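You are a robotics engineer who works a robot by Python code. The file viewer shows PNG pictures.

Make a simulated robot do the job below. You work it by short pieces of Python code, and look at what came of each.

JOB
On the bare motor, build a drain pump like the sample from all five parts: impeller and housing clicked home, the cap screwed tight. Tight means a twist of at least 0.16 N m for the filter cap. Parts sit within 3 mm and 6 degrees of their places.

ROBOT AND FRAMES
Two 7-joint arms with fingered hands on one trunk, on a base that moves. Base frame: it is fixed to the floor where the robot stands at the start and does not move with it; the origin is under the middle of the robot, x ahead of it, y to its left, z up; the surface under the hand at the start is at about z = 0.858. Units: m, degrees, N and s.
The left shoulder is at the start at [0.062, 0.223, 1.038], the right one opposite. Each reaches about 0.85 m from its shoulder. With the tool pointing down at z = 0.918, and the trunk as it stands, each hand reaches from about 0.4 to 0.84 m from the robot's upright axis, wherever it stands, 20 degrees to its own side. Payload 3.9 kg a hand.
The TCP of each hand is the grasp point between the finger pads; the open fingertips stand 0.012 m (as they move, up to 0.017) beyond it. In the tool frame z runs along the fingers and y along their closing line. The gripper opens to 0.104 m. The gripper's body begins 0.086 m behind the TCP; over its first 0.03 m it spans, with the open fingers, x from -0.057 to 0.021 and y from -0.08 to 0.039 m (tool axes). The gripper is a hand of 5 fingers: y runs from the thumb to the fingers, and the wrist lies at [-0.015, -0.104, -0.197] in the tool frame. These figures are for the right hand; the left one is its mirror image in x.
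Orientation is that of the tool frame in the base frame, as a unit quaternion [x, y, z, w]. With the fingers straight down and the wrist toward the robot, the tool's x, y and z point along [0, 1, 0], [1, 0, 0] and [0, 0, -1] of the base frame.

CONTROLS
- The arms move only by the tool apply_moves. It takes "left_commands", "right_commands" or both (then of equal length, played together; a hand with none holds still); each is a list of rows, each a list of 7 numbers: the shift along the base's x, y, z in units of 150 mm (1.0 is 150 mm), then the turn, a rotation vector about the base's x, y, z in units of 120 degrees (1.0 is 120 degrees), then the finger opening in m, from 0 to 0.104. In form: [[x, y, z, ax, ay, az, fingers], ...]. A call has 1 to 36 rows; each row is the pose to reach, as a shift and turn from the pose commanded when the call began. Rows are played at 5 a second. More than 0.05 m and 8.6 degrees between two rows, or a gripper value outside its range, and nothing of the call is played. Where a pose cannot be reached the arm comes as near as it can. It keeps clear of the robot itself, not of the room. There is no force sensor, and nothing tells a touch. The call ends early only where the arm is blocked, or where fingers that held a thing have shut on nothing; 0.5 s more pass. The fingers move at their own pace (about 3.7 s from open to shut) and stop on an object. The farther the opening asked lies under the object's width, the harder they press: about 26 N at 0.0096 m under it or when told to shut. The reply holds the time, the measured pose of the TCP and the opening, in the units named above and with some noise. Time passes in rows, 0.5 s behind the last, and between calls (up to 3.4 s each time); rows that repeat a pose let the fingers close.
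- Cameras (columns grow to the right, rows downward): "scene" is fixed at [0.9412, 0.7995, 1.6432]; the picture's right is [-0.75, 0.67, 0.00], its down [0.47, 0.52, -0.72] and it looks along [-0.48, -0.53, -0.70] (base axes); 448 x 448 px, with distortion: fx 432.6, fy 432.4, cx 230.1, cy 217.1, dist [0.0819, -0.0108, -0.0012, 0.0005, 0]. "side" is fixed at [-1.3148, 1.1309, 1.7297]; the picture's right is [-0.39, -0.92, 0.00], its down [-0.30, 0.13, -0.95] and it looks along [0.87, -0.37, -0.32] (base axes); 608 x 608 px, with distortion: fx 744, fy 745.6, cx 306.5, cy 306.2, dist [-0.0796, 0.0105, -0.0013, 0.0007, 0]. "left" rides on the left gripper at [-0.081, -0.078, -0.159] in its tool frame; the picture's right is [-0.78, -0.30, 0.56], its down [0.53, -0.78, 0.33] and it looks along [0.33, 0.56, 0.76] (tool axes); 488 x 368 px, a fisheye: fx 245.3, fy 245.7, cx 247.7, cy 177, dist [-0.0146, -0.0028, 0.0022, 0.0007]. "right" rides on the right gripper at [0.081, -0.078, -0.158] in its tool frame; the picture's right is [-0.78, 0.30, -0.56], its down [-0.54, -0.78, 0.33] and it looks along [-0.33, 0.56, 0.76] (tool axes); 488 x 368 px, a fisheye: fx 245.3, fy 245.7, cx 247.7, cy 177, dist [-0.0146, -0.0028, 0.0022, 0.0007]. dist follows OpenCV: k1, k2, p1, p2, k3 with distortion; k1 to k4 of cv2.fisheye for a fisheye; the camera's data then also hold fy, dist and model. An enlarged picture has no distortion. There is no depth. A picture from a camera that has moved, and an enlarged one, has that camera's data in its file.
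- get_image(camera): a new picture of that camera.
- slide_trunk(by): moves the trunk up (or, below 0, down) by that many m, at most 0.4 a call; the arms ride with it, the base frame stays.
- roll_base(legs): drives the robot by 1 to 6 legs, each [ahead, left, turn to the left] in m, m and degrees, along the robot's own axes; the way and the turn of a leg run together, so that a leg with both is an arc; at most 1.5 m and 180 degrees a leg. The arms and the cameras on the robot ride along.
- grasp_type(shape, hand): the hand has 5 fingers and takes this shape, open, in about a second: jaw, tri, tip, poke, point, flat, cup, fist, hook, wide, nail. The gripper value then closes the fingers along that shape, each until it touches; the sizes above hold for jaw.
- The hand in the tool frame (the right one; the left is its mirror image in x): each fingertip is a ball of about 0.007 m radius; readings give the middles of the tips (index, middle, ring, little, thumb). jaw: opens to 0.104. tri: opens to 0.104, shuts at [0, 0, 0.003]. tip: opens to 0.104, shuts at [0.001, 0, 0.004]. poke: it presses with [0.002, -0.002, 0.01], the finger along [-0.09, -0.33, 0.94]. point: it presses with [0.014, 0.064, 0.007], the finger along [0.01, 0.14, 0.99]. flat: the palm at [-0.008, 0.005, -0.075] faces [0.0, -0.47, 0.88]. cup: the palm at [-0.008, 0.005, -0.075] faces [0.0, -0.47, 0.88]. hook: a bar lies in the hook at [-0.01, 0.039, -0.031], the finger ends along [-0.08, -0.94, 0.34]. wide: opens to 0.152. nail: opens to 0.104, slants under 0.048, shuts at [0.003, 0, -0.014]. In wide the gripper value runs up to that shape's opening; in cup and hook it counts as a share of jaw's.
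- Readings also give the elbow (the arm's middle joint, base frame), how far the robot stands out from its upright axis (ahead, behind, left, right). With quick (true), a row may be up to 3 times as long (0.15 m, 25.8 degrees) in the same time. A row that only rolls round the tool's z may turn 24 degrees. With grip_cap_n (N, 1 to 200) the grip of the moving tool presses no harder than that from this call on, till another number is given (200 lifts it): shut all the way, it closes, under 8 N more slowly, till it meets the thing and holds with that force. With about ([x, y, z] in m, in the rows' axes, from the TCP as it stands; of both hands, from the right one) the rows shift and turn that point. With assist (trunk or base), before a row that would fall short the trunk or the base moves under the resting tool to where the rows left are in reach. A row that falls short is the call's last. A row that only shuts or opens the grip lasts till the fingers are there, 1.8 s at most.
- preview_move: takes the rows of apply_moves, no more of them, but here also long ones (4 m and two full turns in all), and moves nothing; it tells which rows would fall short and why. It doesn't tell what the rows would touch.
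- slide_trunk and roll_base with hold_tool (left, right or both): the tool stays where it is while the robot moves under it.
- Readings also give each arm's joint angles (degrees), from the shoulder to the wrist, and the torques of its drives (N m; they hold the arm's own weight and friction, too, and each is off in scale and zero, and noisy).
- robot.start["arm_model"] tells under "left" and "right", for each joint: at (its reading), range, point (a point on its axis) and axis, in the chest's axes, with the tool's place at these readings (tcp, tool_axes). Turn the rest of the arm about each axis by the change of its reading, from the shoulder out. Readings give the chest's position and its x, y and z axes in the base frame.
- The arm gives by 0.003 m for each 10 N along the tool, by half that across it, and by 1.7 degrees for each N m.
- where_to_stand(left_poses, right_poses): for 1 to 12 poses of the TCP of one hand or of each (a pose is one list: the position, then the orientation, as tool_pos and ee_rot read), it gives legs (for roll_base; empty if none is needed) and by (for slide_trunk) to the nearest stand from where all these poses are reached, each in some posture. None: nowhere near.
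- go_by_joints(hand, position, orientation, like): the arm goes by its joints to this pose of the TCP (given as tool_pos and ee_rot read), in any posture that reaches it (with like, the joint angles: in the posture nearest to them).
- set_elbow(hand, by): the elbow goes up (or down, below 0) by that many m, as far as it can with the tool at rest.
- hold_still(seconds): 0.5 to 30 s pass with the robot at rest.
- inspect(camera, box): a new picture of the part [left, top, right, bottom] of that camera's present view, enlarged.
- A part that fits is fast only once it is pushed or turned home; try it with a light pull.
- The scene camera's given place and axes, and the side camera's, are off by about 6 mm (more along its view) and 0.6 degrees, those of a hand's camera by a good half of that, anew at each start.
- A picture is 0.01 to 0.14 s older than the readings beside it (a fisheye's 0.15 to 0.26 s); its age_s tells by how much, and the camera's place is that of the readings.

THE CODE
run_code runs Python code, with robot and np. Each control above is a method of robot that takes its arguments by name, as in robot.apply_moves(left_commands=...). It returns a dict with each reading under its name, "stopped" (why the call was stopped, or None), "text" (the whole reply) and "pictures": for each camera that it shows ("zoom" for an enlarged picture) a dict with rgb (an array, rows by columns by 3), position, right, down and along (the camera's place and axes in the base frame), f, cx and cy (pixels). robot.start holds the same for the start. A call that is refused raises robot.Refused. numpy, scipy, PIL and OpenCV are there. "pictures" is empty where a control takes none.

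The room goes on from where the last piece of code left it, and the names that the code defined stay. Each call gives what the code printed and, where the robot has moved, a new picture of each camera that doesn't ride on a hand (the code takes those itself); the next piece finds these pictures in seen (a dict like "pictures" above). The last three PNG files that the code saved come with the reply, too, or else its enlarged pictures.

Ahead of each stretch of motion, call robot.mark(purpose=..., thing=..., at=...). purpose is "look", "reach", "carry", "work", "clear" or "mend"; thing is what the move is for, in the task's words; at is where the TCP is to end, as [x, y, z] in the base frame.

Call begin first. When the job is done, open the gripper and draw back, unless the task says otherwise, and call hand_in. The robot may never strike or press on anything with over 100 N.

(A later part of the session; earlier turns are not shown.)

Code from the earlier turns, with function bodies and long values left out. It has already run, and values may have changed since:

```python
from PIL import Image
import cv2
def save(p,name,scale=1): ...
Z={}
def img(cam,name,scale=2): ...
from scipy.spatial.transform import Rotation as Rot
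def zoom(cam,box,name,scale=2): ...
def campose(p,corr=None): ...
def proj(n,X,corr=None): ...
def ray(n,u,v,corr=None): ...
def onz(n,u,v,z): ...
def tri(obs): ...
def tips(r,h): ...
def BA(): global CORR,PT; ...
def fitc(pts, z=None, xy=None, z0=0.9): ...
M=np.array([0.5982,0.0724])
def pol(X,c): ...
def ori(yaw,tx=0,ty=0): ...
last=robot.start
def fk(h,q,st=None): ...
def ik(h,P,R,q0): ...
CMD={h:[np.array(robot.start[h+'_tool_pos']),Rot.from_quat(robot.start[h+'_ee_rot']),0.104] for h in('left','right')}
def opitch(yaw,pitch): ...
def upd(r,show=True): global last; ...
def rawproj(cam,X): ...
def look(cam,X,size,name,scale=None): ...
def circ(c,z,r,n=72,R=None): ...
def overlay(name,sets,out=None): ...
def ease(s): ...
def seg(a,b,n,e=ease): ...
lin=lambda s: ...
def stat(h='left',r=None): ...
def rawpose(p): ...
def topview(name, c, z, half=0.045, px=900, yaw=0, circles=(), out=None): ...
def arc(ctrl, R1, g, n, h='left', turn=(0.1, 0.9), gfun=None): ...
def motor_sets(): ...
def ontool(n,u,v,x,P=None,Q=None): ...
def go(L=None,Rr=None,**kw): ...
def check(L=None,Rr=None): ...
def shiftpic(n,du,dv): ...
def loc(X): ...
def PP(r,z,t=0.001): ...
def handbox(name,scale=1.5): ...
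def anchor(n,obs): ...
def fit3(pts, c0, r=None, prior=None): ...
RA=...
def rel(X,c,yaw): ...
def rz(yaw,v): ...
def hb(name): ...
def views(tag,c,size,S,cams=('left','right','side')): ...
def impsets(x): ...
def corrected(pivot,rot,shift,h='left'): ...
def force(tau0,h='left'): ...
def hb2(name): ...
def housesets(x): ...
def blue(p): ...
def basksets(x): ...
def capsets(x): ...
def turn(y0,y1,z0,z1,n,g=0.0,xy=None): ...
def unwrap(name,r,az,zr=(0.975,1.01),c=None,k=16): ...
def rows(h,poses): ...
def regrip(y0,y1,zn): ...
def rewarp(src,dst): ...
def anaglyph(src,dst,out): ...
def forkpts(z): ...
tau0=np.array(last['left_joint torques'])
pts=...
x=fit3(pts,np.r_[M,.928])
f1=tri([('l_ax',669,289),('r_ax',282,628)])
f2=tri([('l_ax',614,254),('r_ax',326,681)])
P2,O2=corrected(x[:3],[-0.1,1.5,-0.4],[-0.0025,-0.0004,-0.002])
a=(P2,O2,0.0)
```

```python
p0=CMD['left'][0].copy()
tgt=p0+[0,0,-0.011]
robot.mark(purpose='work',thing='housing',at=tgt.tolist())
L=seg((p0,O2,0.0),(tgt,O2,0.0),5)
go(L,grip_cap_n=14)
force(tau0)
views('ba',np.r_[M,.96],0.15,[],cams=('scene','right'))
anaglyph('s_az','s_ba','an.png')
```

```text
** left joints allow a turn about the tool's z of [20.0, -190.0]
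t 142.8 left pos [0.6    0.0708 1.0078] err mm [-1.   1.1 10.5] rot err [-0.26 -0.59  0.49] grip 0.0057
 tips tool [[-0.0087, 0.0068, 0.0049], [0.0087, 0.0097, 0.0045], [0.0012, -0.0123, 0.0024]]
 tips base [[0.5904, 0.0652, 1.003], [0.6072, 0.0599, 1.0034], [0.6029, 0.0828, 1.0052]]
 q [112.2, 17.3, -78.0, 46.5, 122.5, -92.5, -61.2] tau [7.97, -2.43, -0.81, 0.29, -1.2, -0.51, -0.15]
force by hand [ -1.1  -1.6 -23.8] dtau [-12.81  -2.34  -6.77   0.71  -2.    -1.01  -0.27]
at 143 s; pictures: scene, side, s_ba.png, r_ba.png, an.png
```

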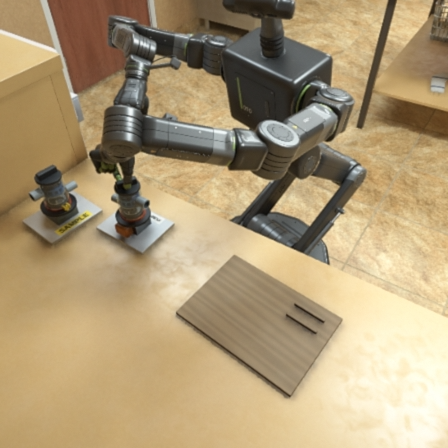

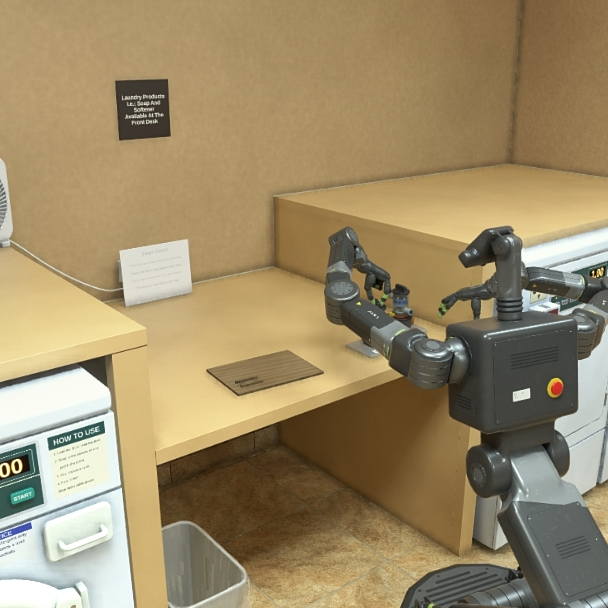

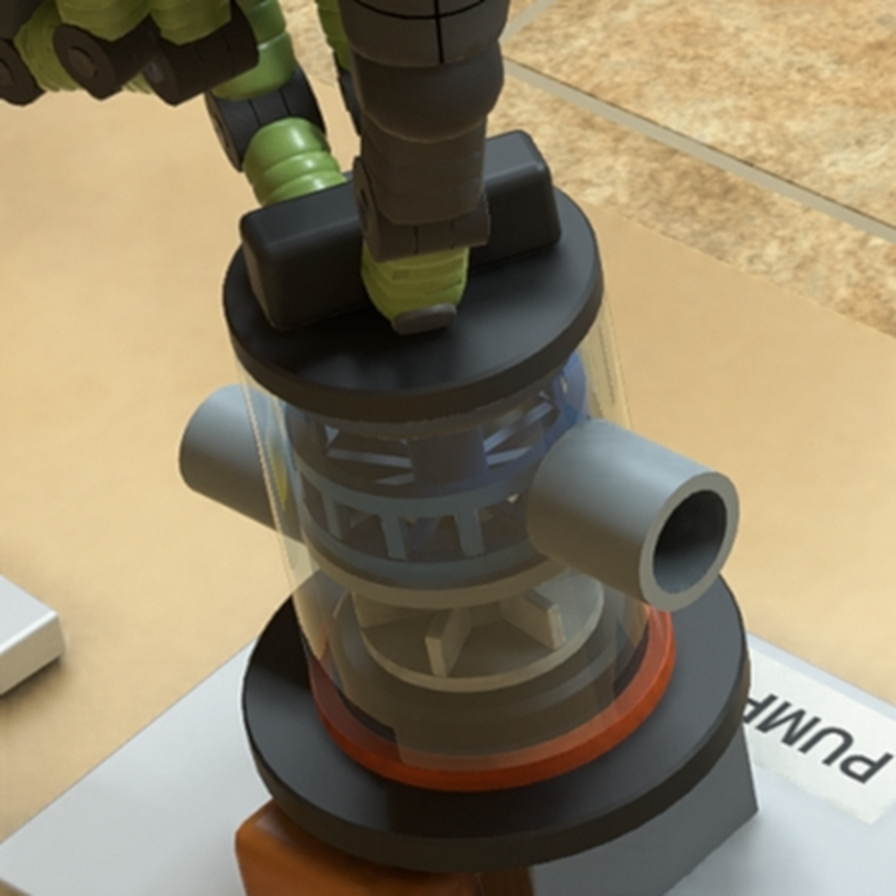

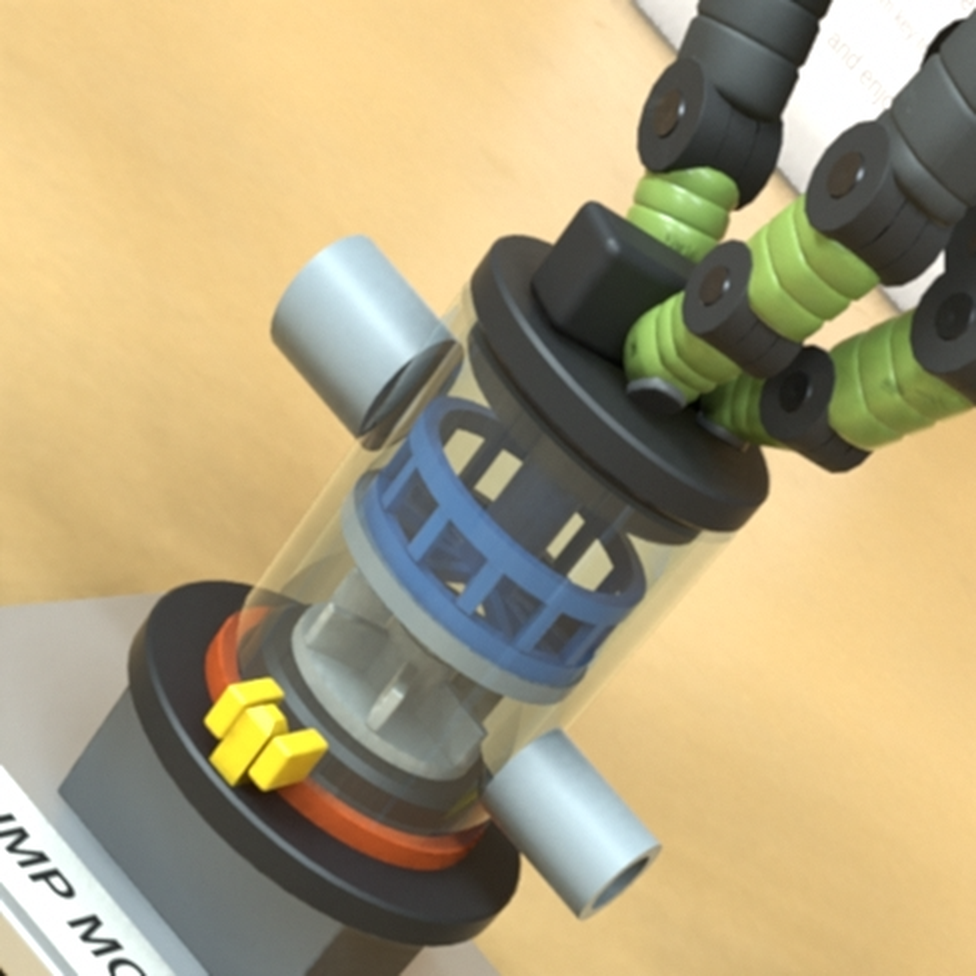

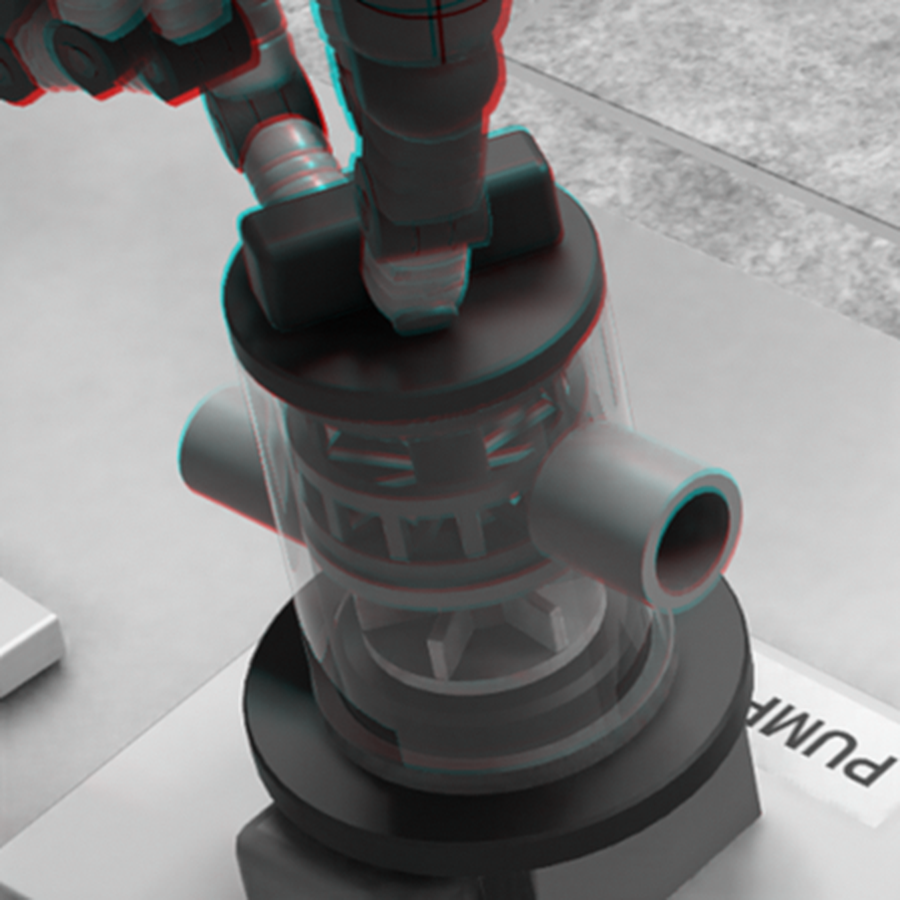

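```python
anaglyph('s_am','s_ba','an1.png'); anaglyph('s_av','s_ba','an2.png')
print([k for k in Z if k.startswith('s_')])
```

```text
['s_sample', 's_motor', 's_board', 's_sample2', 's_motor2', 's_imp', 's_house', 's_ringcap', 's_lh', 's_rh', 's_cab', 's_c2', 's_f', 's_g', 's_h', 's_i', 's_j', 's_e', 's_m', 's_n', 's_o', 's_q2', 's_r', 's_s', 's_t', 's_u', 's_x', 's_y', 's_z', 's_aa', 's_ab', 's_ae', 's_af', 's_ai', 's_aj', 's_ak', 's_al', 's_smp', 's_am', 's_an', 's_ao', 's_ap', 's_aq', 's_ar', 's_as', 's_at', 's_au', 's_av', 's_aw', 's_ax', 's_ay', 's_az', 's_ba']
at 143 s; pictures: an1.png, an2.png
```

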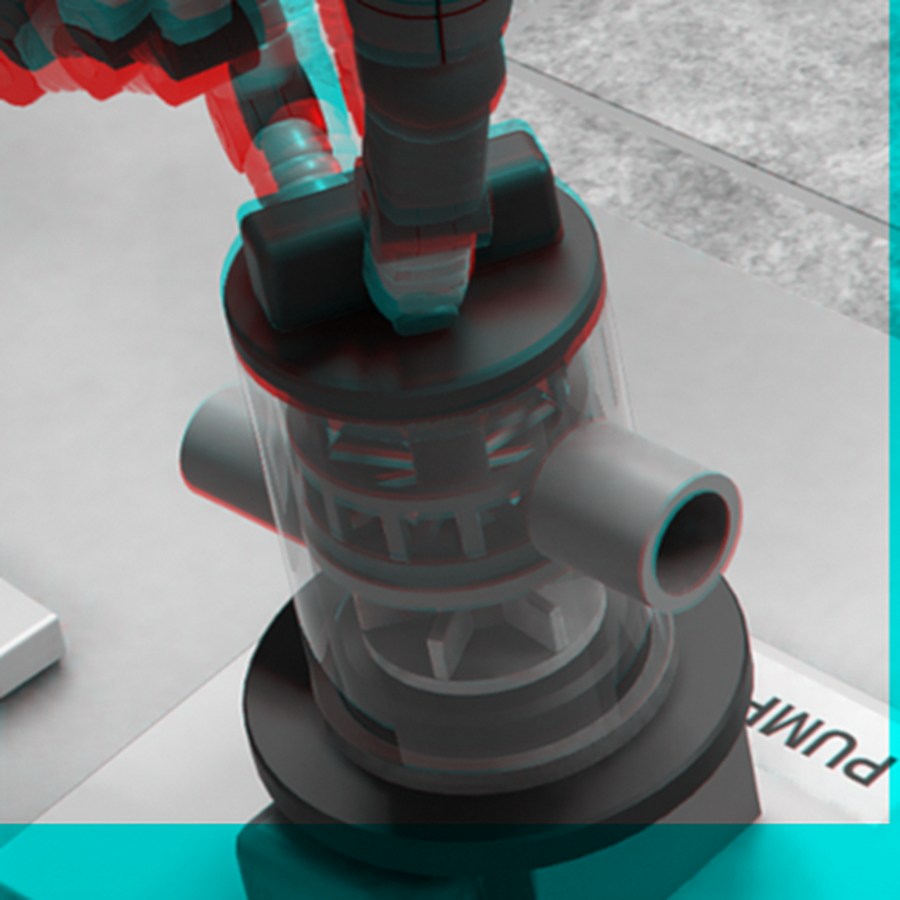

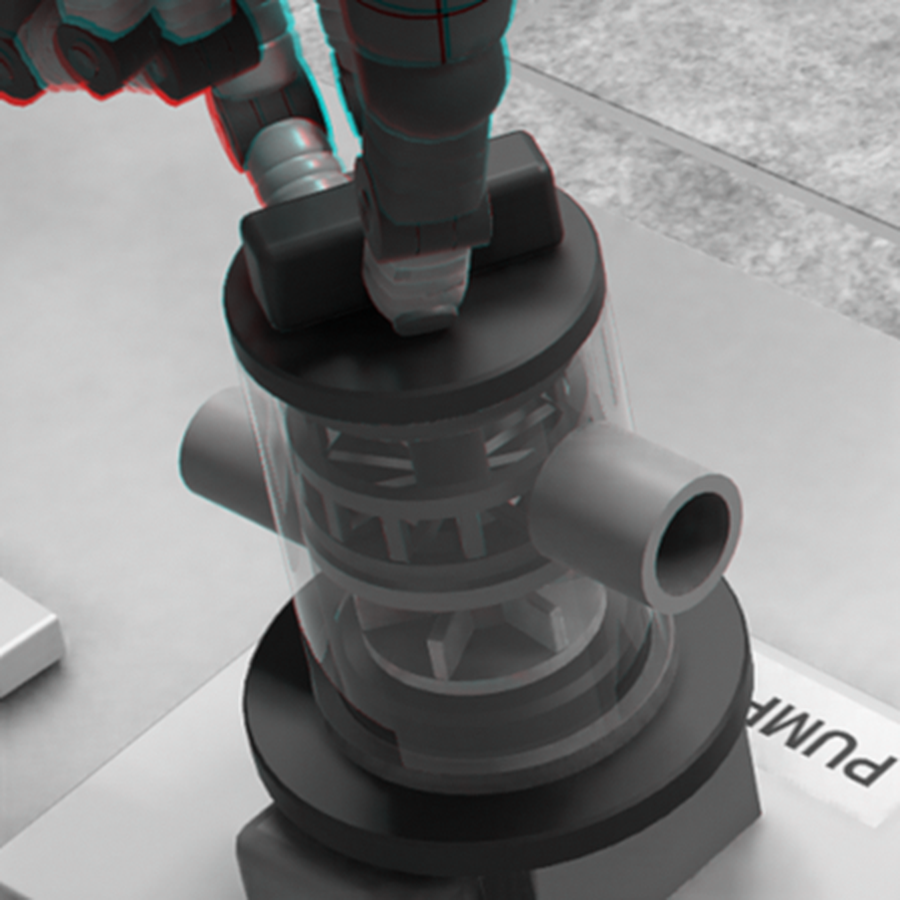

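```python
p0=CMD['left'][0].copy()
tgt=np.array([0.6005,0.0692,1.0128])
robot.mark(purpose='work',thing='housing',at=tgt.tolist())
L=seg((p0,O2,0.0),(tgt,O2,0.0),6)
go(L,grip_cap_n=7)
force(tau0)
views('bb',np.r_[M,.96],0.15,[],cams=('scene','right'))
anaglyph('s_am','s_bb','an.png')
```

```text
** left joints allow a turn about the tool's z of [20.0, -190.0]
t 144.4 left pos [0.5996 0.0706 1.0133] err mm [-0.9  1.4  0.5] rot err [ 0.01 -0.03  0.25] grip 0.0054
 tips tool [[-0.0089, 0.0085, 0.0056], [0.0085, 0.0106, 0.003], [0.0004, -0.014, 0.0028]]
 tips base [[0.5895, 0.0634, 1.0079], [0.6065, 0.0589, 1.0103], [0.6019, 0.0844, 1.0104]]
 q [112.7, 16.7, -77.5, 45.8, 122.2, -93.6, -60.7] tau [21.7, -1.17, 6.05, -0.54, 0.92, 0.48, 0.13]
force by hand [-0.3 -0.3  0.7] dtau [ 0.92 -1.08  0.09 -0.12  0.12 -0.02  0.01]
at 144 s; pictures: scene, side, s_bb.png, r_bb.png, an.png
```

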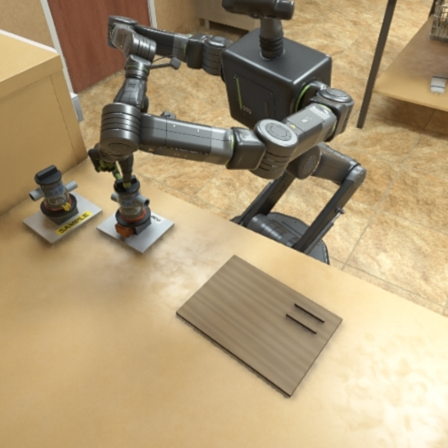

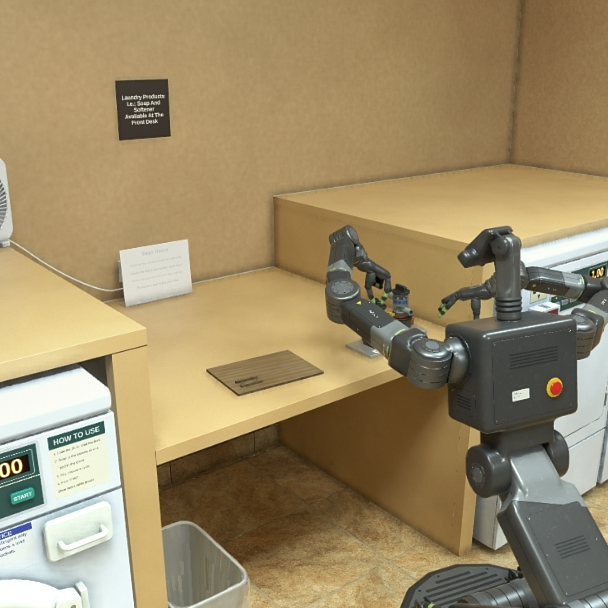

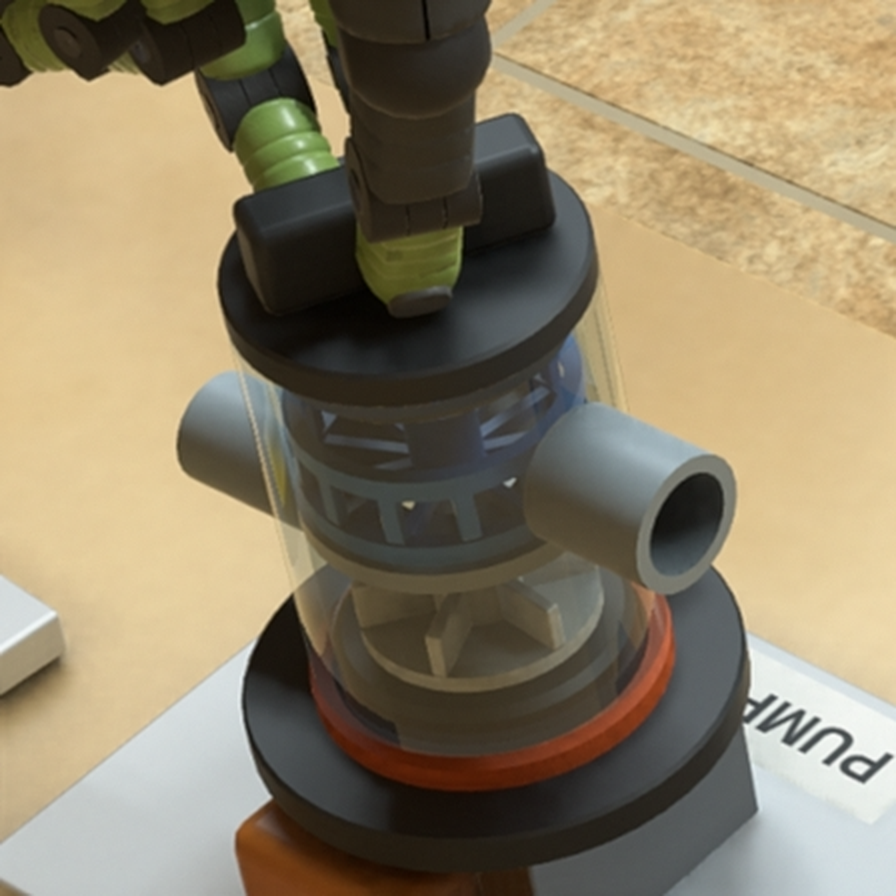

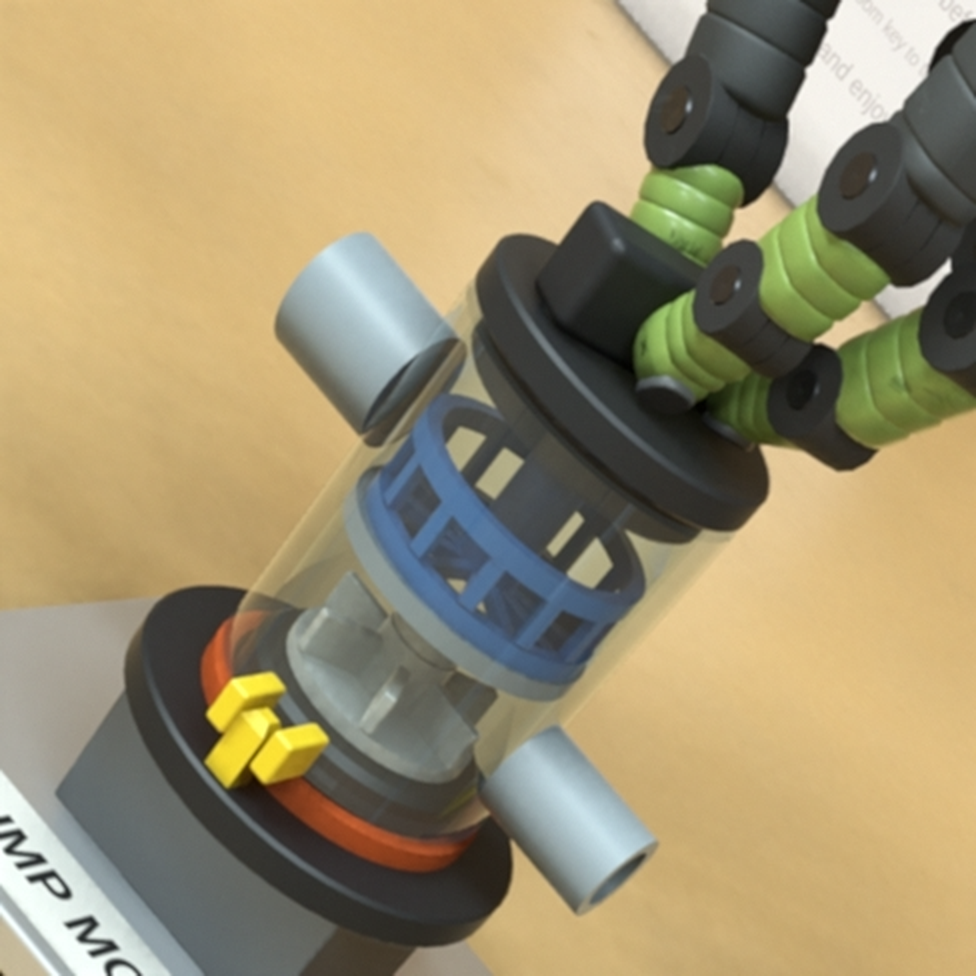

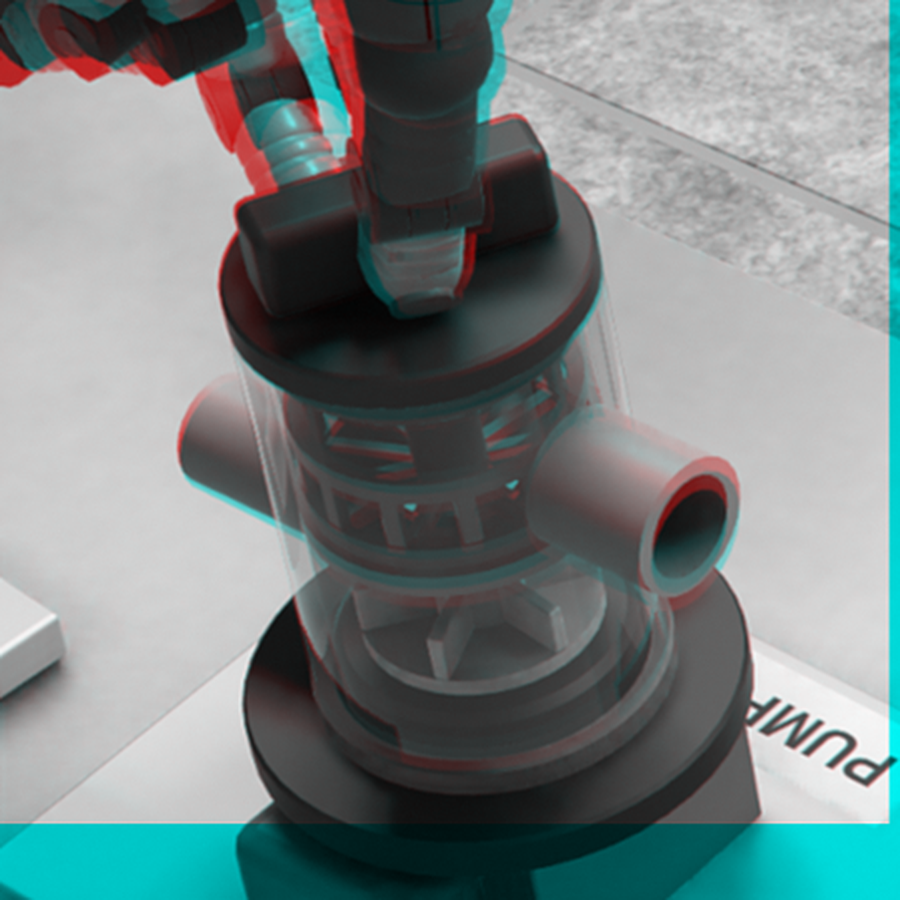

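```python
ref='s_am'
def gray(a): return cv2.cvtColor(np.asarray(a).astype(np.uint8),cv2.COLOR_RGB2GRAY).astype(np.float32)
base=gray(rewarp('s_am','s_ba')); print(base.shape)
k=base.shape[0]/896
boxes={'upper mouth':(630,460,750,615),'lower end':(170,380,260,520),'flange':(235,640,300,800)}
def shift(img,box):
    x0,y0,x1,y1=[int(v*k) for v in box]; T=base[y0:y1,x0:x1]; m=14
    S=img[y0-m:y1+m,x0-m:x1+m]
    up=4
    T2=cv2.resize(T,None,fx=up,fy=up,interpolation=cv2.INTER_CUBIC); S2=cv2.resize(S,None,fx=up,fy=up,interpolation=cv2.INTER_CUBIC)
    r=cv2.matchTemplate(S2,T2,cv2.TM_CCOEFF_NORMED); _,mx,_,loc=cv2.minMaxLoc(r)
    return np.round((np.array(loc)/up-m)/k/5.97,2),round(mx,2)
for n in ['s_u','s_x', 's_y', 's_z', 's_aa', 's_ab', 's_ae', 's_af', 's_ai', 's_aj', 's_ak', 's_al', 's_am', 's_an', 's_ao', 's_ap', 's_aq', 's_ar', 's_as', 's_at', 's_au', 's_av', 's_aw', 's_ax', 's_ay', 's_az', 's_ba','s_bb']:
    img=gray(rewarp(n,'s_ba'))
    print(n,[shift(img,b) for b in boxes.values()])
names=['s_x','s_y','s_z','s_aa','s_ab','s_ae','s_af','s_ai','s_aj','s_ak','s_al','s_am','s_an','s_ao','s_ap','s_aq','s_ar','s_as','s_at','s_au','s_av','s_aw','s_ax','s_ay']
tiles=[]
for n in names:
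    t=cv2.resize(rewarp(n,'s_ba'),(300,300),interpolation=cv2.INTER_AREA).copy(); cv2.putText(t,n,(5,290),0,0.8,(255,255,255),2); tiles.append(t)
Image.fromarray(np.vstack([np.hstack(tiles[i:i+6]) for i in range(0,24,6)])).save('sheet.png')
```

```text
(448, 448)
s_u [(array([1.59, 4.69]), 0.45), (array([4.69, 2.26]), 0.51), (array([0.  , 0.08]), 0.93)]
s_x [(array([-4.69, -4.69]), 0.33), (array([ 4.69, -4.69]), 0.02), (array([0.  , 0.17]), 0.94)]
s_y [(array([-0.17, -0.84]), 0.89), (array([4.69, 1.09]), 0.62), (array([0.  , 0.17]), 1.0)]
s_z [(array([0.08, 0.08]), 0.9), (array([4.69, 2.51]), 0.6), (array([0.  , 0.17]), 1.0)]
s_aa [(array([0.08, 0.08]), 0.91), (array([4.69, 2.43]), 0.61), (array([0.  , 0.17]), 1.0)]
s_ab [(array([-4.69, -4.69]), 0.0), (array([-4.69, -4.69]), 0.0), (array([-4.69, -4.69]), 0.0)]
s_ae [(array([-0.08, -0.08]), 1.0), (array([0.  , 0.08]), 1.0), (array([ 0.25, -1.51]), 0.39)]
s_af [(array([-0.08, -0.08]), 0.98), (array([0., 0.]), 1.0), (array([ 0.  , -1.17]), 0.66)]
s_ai [(array([0., 0.]), 0.99), (array([0., 0.]), 0.99), (array([ 0.25, -1.42]), 0.39)]
s_aj [(array([0., 0.]), 0.99), (array([0., 0.]), 0.99), (array([ 0.25, -1.42]), 0.39)]
s_ak [(array([0., 0.]), 0.96), (array([0., 0.]), 1.0), (array([0., 0.]), 1.0)]
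s_al [(array([0., 0.]), 1.0), (array([0., 0.]), 1.0), (array([0., 0.]), 1.0)]
s_am [(array([0., 0.]), 1.0), (array([0., 0.]), 1.0), (array([0., 0.]), 1.0)]
s_an [(array([0.84, 1.01]), 0.99), (array([ 1.51, -1.84]), 1.0), (array([0., 0.]), 1.0)]
s_ao [(array([0.84, 1.09]), 0.99), (array([ 1.51, -1.84]), 0.99), (array([0., 0.]), 1.0)]
s_ap [(array([-0.08, -1.76]), 0.97), (array([-0.75, -4.44]), 0.99), (array([0.08, 0.17]), 0.99)]
s_aq [(array([-0.25,  1.09]), 0.96), (array([0.59, 0.25]), 0.98), (array([0.  , 0.08]), 1.0)]
s_ar [(array([-0.25,  1.09]), 0.96), (array([0.67, 0.25]), 0.98), (array([0.  , 0.08]), 1.0)]
s_as [(array([0.5 , 1.17]), 0.99), (array([ 0.25, -2.09]), 0.98), (array([0.08, 0.17]), 1.0)]
s_at [(array([-3.52, -4.69]), 0.41), (array([ 4.69, -4.69]), 0.04), (array([0.08, 0.25]), 0.95)]
s_au [(array([-3.1 , -4.69]), 0.58), (array([ 4.19, -4.69]), 0.64), (array([0.08, 0.17]), 0.98)]
s_av [(array([0.42, 0.5 ]), 1.0), (array([-0.25,  0.92]), 1.0), (array([0.  , 0.08]), 1.0)]
s_aw [(array([ 0.34, -1.93]), 0.96), (array([-0.92, -1.84]), 0.99), (array([0.08, 0.17]), 0.99)]
s_ax [(array([-3.6 , -4.69]), 0.61), (array([ 4.36, -4.69]), 0.62), (array([0.08, 0.25]), 0.96)]
s_ay [(array([ 0.25, -0.25]), 0.99), (array([-0.42,  0.17]), 1.0), (array([0.08, 0.17]), 1.0)]
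s_az [(array([ 0.25, -0.25]), 0.99), (array([-0.42,  0.17]), 1.0), (array([0.08, 0.17]), 1.0)]
s_ba [(array([0.5 , 0.59]), 1.0), (array([0.  , 0.92]), 1.0), (array([0.  , 0.08]), 1.0)]
s_bb [(array([ 0.  , -2.35]), 0.96), (array([-0.42, -1.34]), 1.0), (array([0.08, 0.17]), 1.0)]
at 144 s; pictures: sheet.png
```

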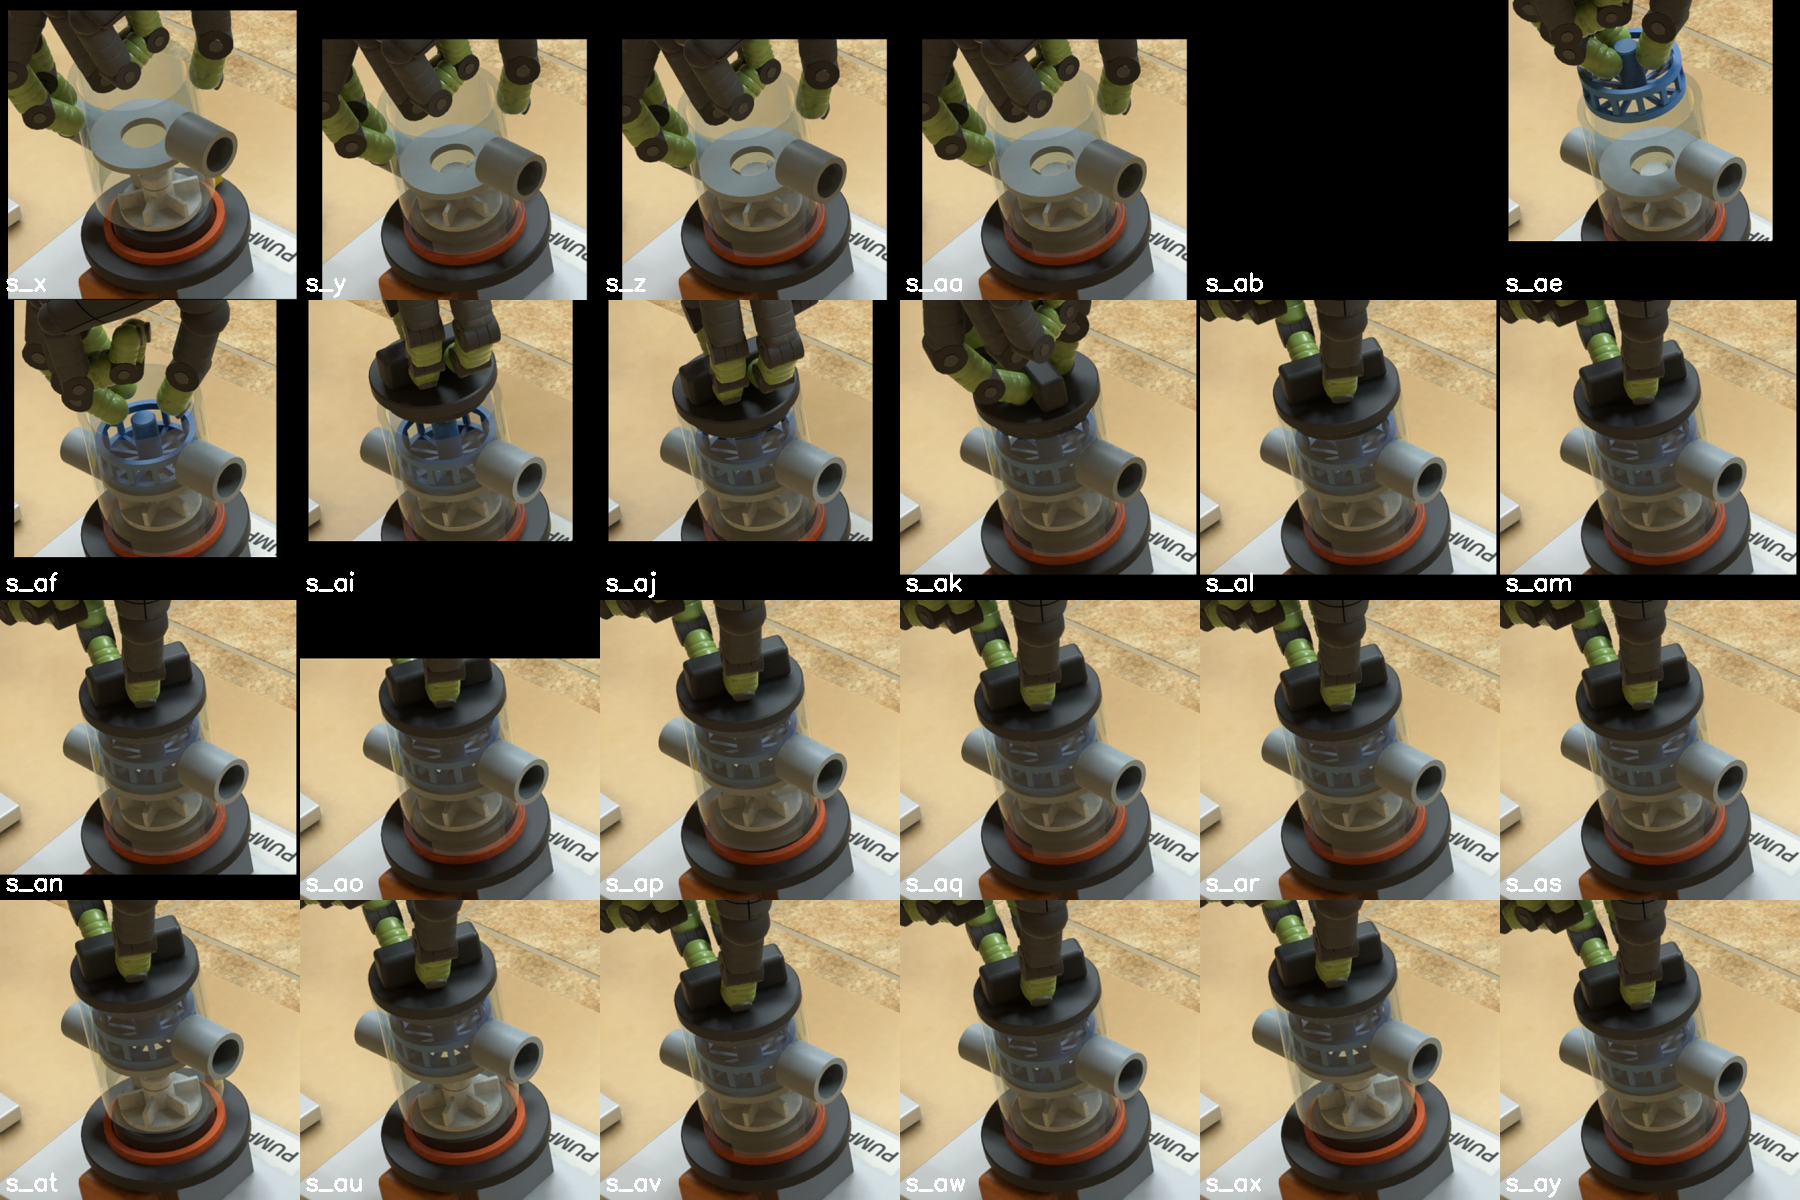

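```python
print([k for k in Z if k[2:] in ('v','w','x','y','z','aa')])
def big(n,s=700): return cv2.resize(np.asarray(Z[n]['rgb']).astype(np.uint8),(s,s),interpolation=cv2.INTER_CUBIC)
ns=[k for k in Z if k[2:] in ('z',)]
Image.fromarray(np.hstack([big(n) for n in ns])).save('t1.png')
ns=[k for k in Z if k[2:] in ('x',)]
Image.fromarray(np.hstack([big(n) for n in ns])).save('t2.png')
```

```text
['l_v', 'r_v', 'd_v', 'r_w', 's_x', 'l_x', 'r_x', 'd_x', 's_y', 'l_y', 'r_y', 's_z', 'r_z', 's_aa', 'r_aa']
at 144 s; pictures: t1.png
```

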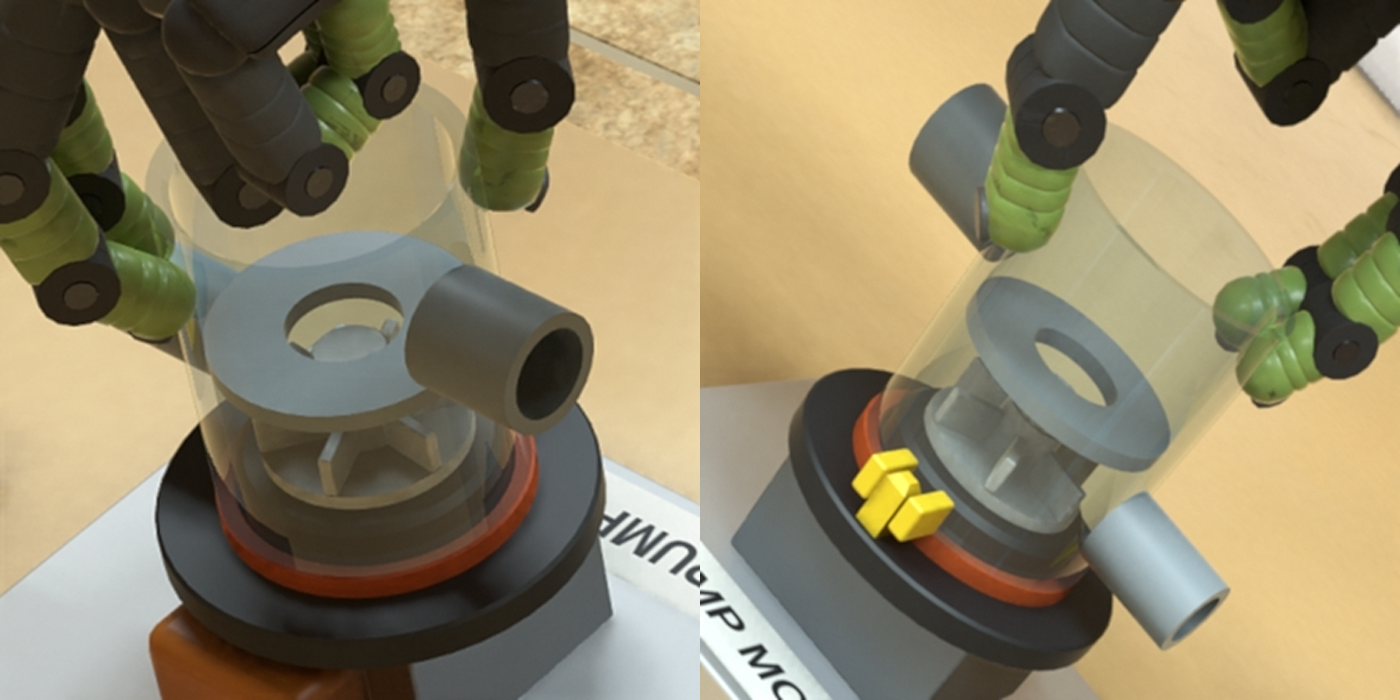

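```python
pA=np.array([0.6005,0.0697,1.0098]); G=0.080
tgt=np.r_[M,0.981]
robot.mark(purpose='mend',thing='housing',at=tgt.tolist())
L=[(pA+[0,0,.001],O2,0.0),(pA,O2,0.0),(pA,O2,0.022),(pA+[0,0,.004],O2,G),(pA+[0,0,.014],O2,G),(pA+[0,0,.022],O2,G)]
L+=seg(L[-1],(np.r_[M,1.030],ori(-18),G),8)
L+=seg(L[-1],(tgt,ori(-18),G),7)
try:
    check(L)
except Exception as e: print('chk',e); raise
go(L,grip_cap_n=12)
tauH=np.array(last['left_joint torques'])
views('bc',np.r_[M,.96],0.15,[],cams=('scene','right','left'))
def where(n): 
    img=gray(rewarp(n,'s_ba')); print(n,[shift(img,b) for b in boxes.values()])
where('s_bc')
```

```text
** left joints allow a turn about the tool's z of [110.0, -120.0]
t 149.8 left pos [0.5961 0.0749 0.9804] err mm [-2.1  2.5 -0.6] rot err [ 0.09  0.07 -0.3 ] grip 0.0832
 tips tool [[-0.0092, 0.0465, 0.0047], [0.0081, 0.0476, 0.0036], [-0.0003, -0.0476, 0.0031]]
 tips base [[0.6374, 0.0516, 0.9756], [0.6438, 0.0677, 0.9767], [0.5508, 0.0896, 0.9774]]
 q [128.1, 29.8, -103.7, 90.8, 87.9, -62.9, 46.2] tau [16.75, -1.56, 7.35, -3.57, -0.48, 0.56, 0.11]
s_bc [(array([-0.08, -0.5 ]), 0.92), (array([4.52, 2.01]), 0.7), (array([0.08, 0.17]), 1.0)]
at 150 s; pictures: scene, side, s_bc.png, r_bc.png, l_bc.png
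```

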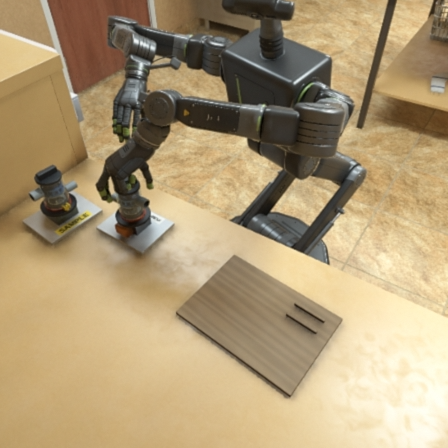

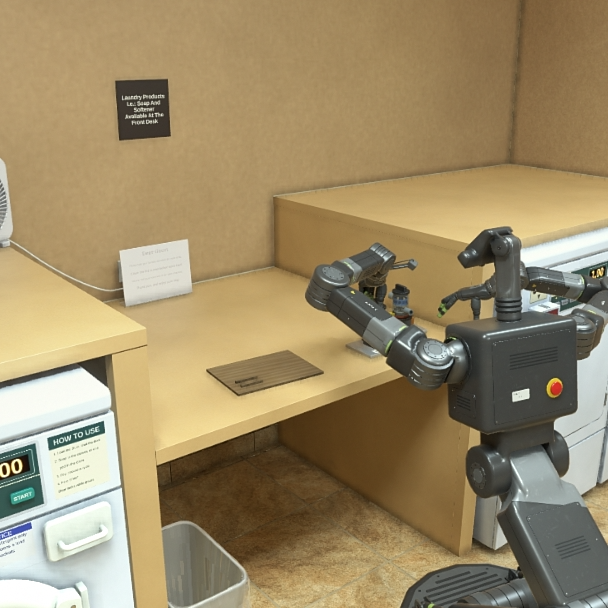

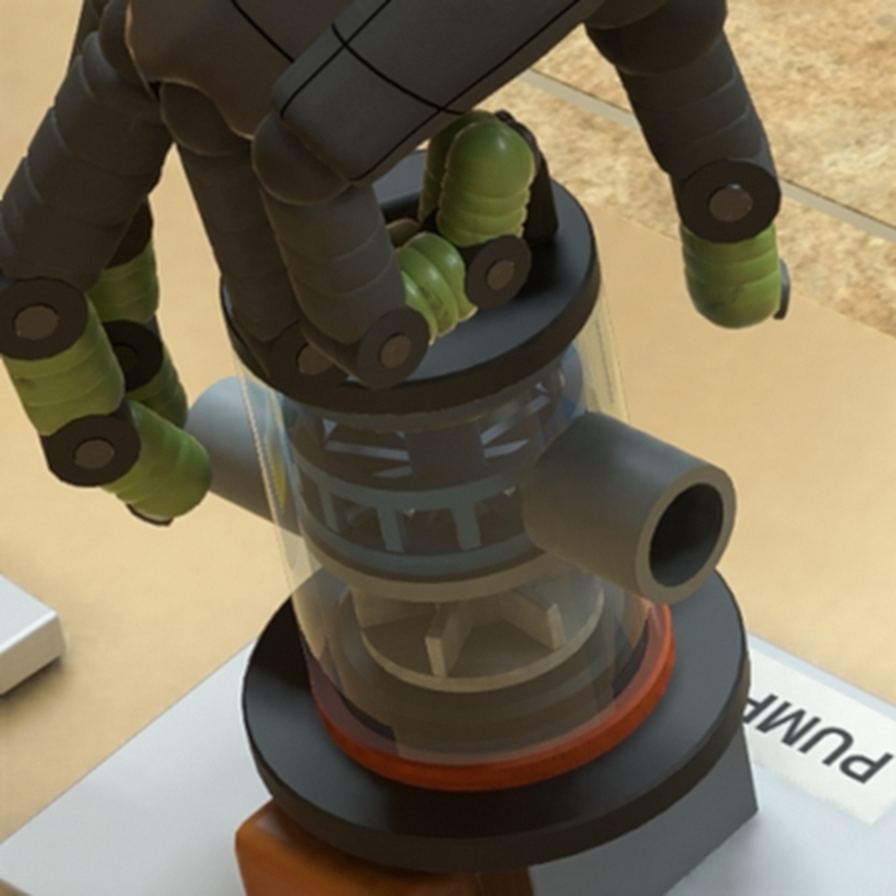

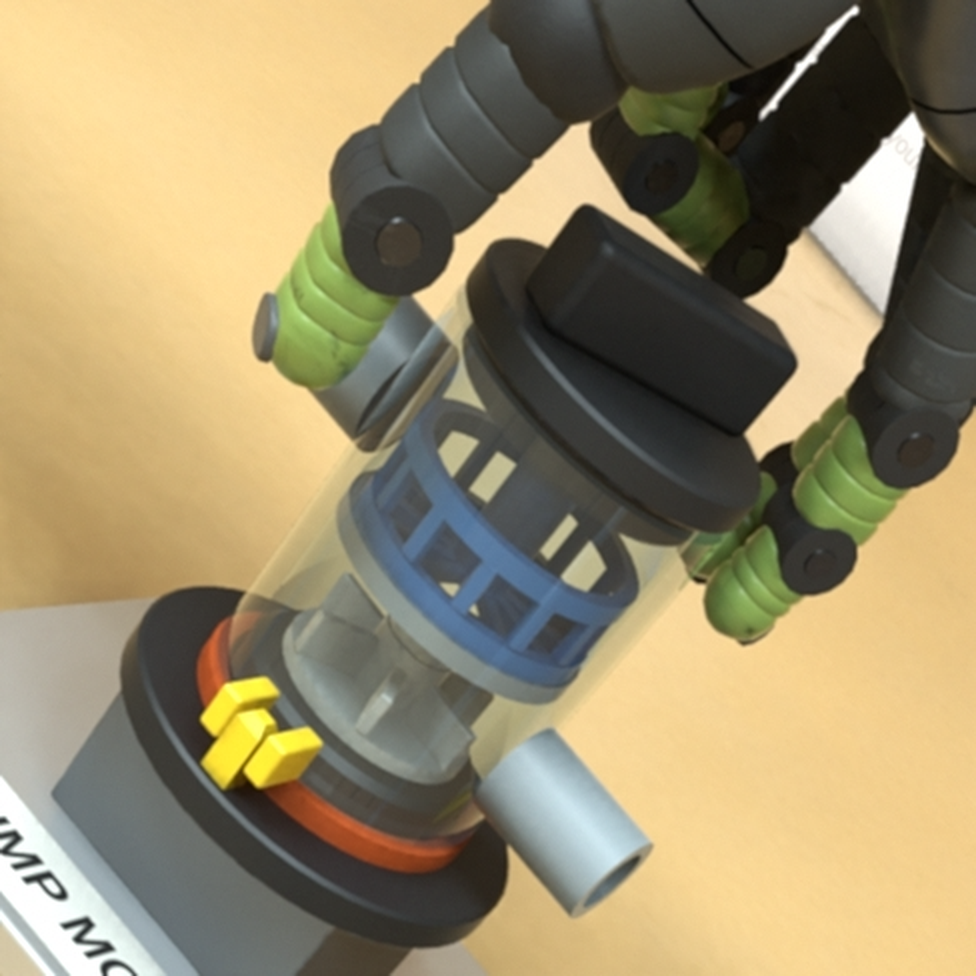

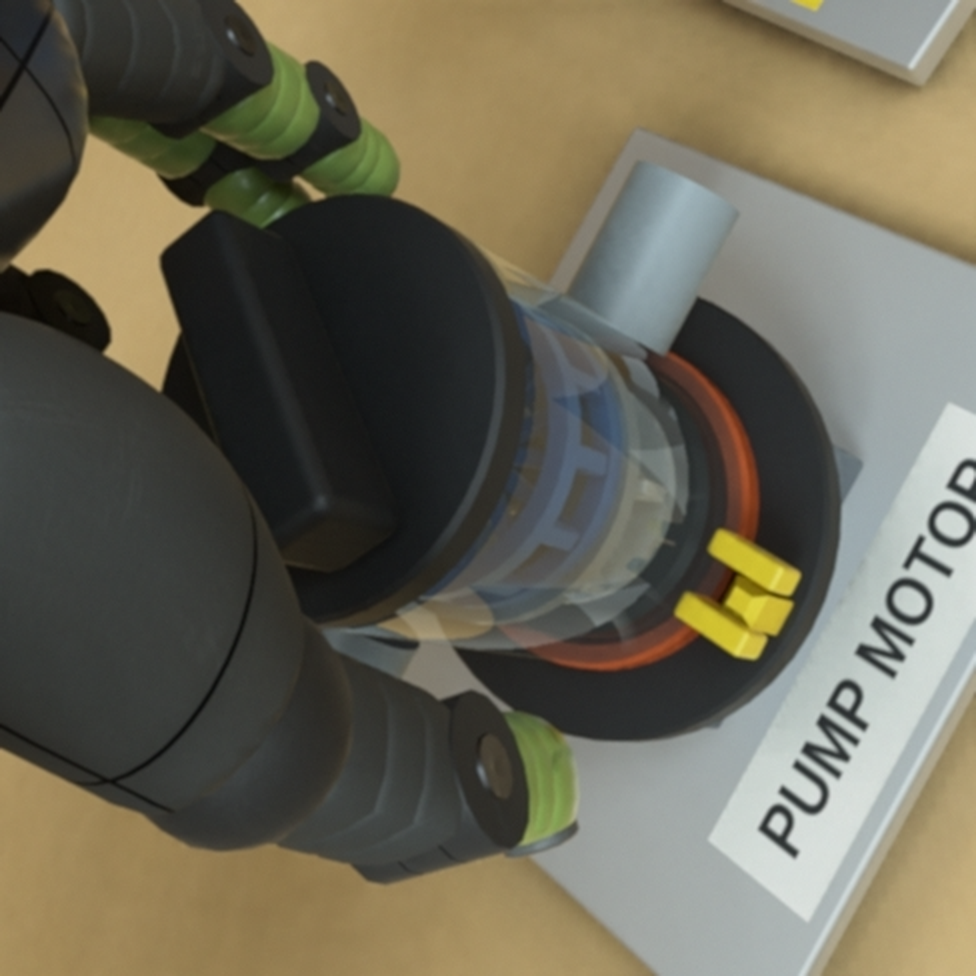

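```python
def avgpose(n=8,h='left'):
    P=[];Q=[];T=[]
    for i in range(n):
        r=robot.get_image(camera='side')
        if h+'_tool_pos' not in r: print(r.keys()); return
        P.append(r[h+'_tool_pos']); Q.append((Rot.from_quat(r[h+'_ee_rot'])*CMD[h][1].inv()).as_rotvec()); T.append(r[h+'_joint torques'])
    P=np.array(P); print('t',r['clock'],'pos',P.mean(0).round(4),'sd',(P.std(0)*1e3).round(2),'err mm',((P.mean(0)-CMD[h][0])*1e3).round(1),'rot err',np.degrees(np.mean(Q,0)).round(2))
    return P.mean(0),np.mean(T,0)
a=avgpose()
```

```text
dict_keys(['stopped', 'text', 'taken', 'pictures'])
at 150 s; pictures: none, as the robot has not moved
```

```python
anaglyph('s_y','s_bc','an1.png'); anaglyph('l_y','l_bc','an2.png')
for n in ('l_y','l_bc'): print(n,np.round(Z[n]['position'],4),np.round(Z[n]['along'],4),np.round(Z[n]['right'],4),Z[n]['f'],Z[n]['cx'],Z[n]['cy'])
for i in range(5):
    r=robot.get_image(camera='left'); print(np.round(r['pictures']['left']['position'],4))
print(fk('left',np.array(last['left_joint angles']))[0])
print(PT.keys(), RA.keys())
```

```text
l_y [0.4969 0.0171 1.1402] [ 0.629   0.1507 -0.7626] [-0.5255 -0.6405 -0.56  ] 794.3 161.6 50.5
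l_bc [0.4958 0.022  1.1389] [ 0.632   0.1436 -0.7616] [-0.5246 -0.6441 -0.5568] 656.7 195.9 97.2
[0.4958 0.022  1.1389]
[0.4958 0.022  1.1389]
[0.4958 0.022  1.1389]
[0.4958 0.022  1.1389]
[0.4958 0.022  1.1389]
[0.5964 0.0731 0.9813]
dict_keys(['shaft', 'lug', 'Ptl', 'Pbl', 'Ptr', 'Pbr', 'Stl', 'Sbl', 'Str', 'Sbr', 'imp', 'bask', 'B1', 'B2', 'B3', 'B4']) dict_keys(['blockL', 'lugL', 'lugR', 'lugT', 'blockR'])
at 150 s; pictures: an1.png, an2.png
```

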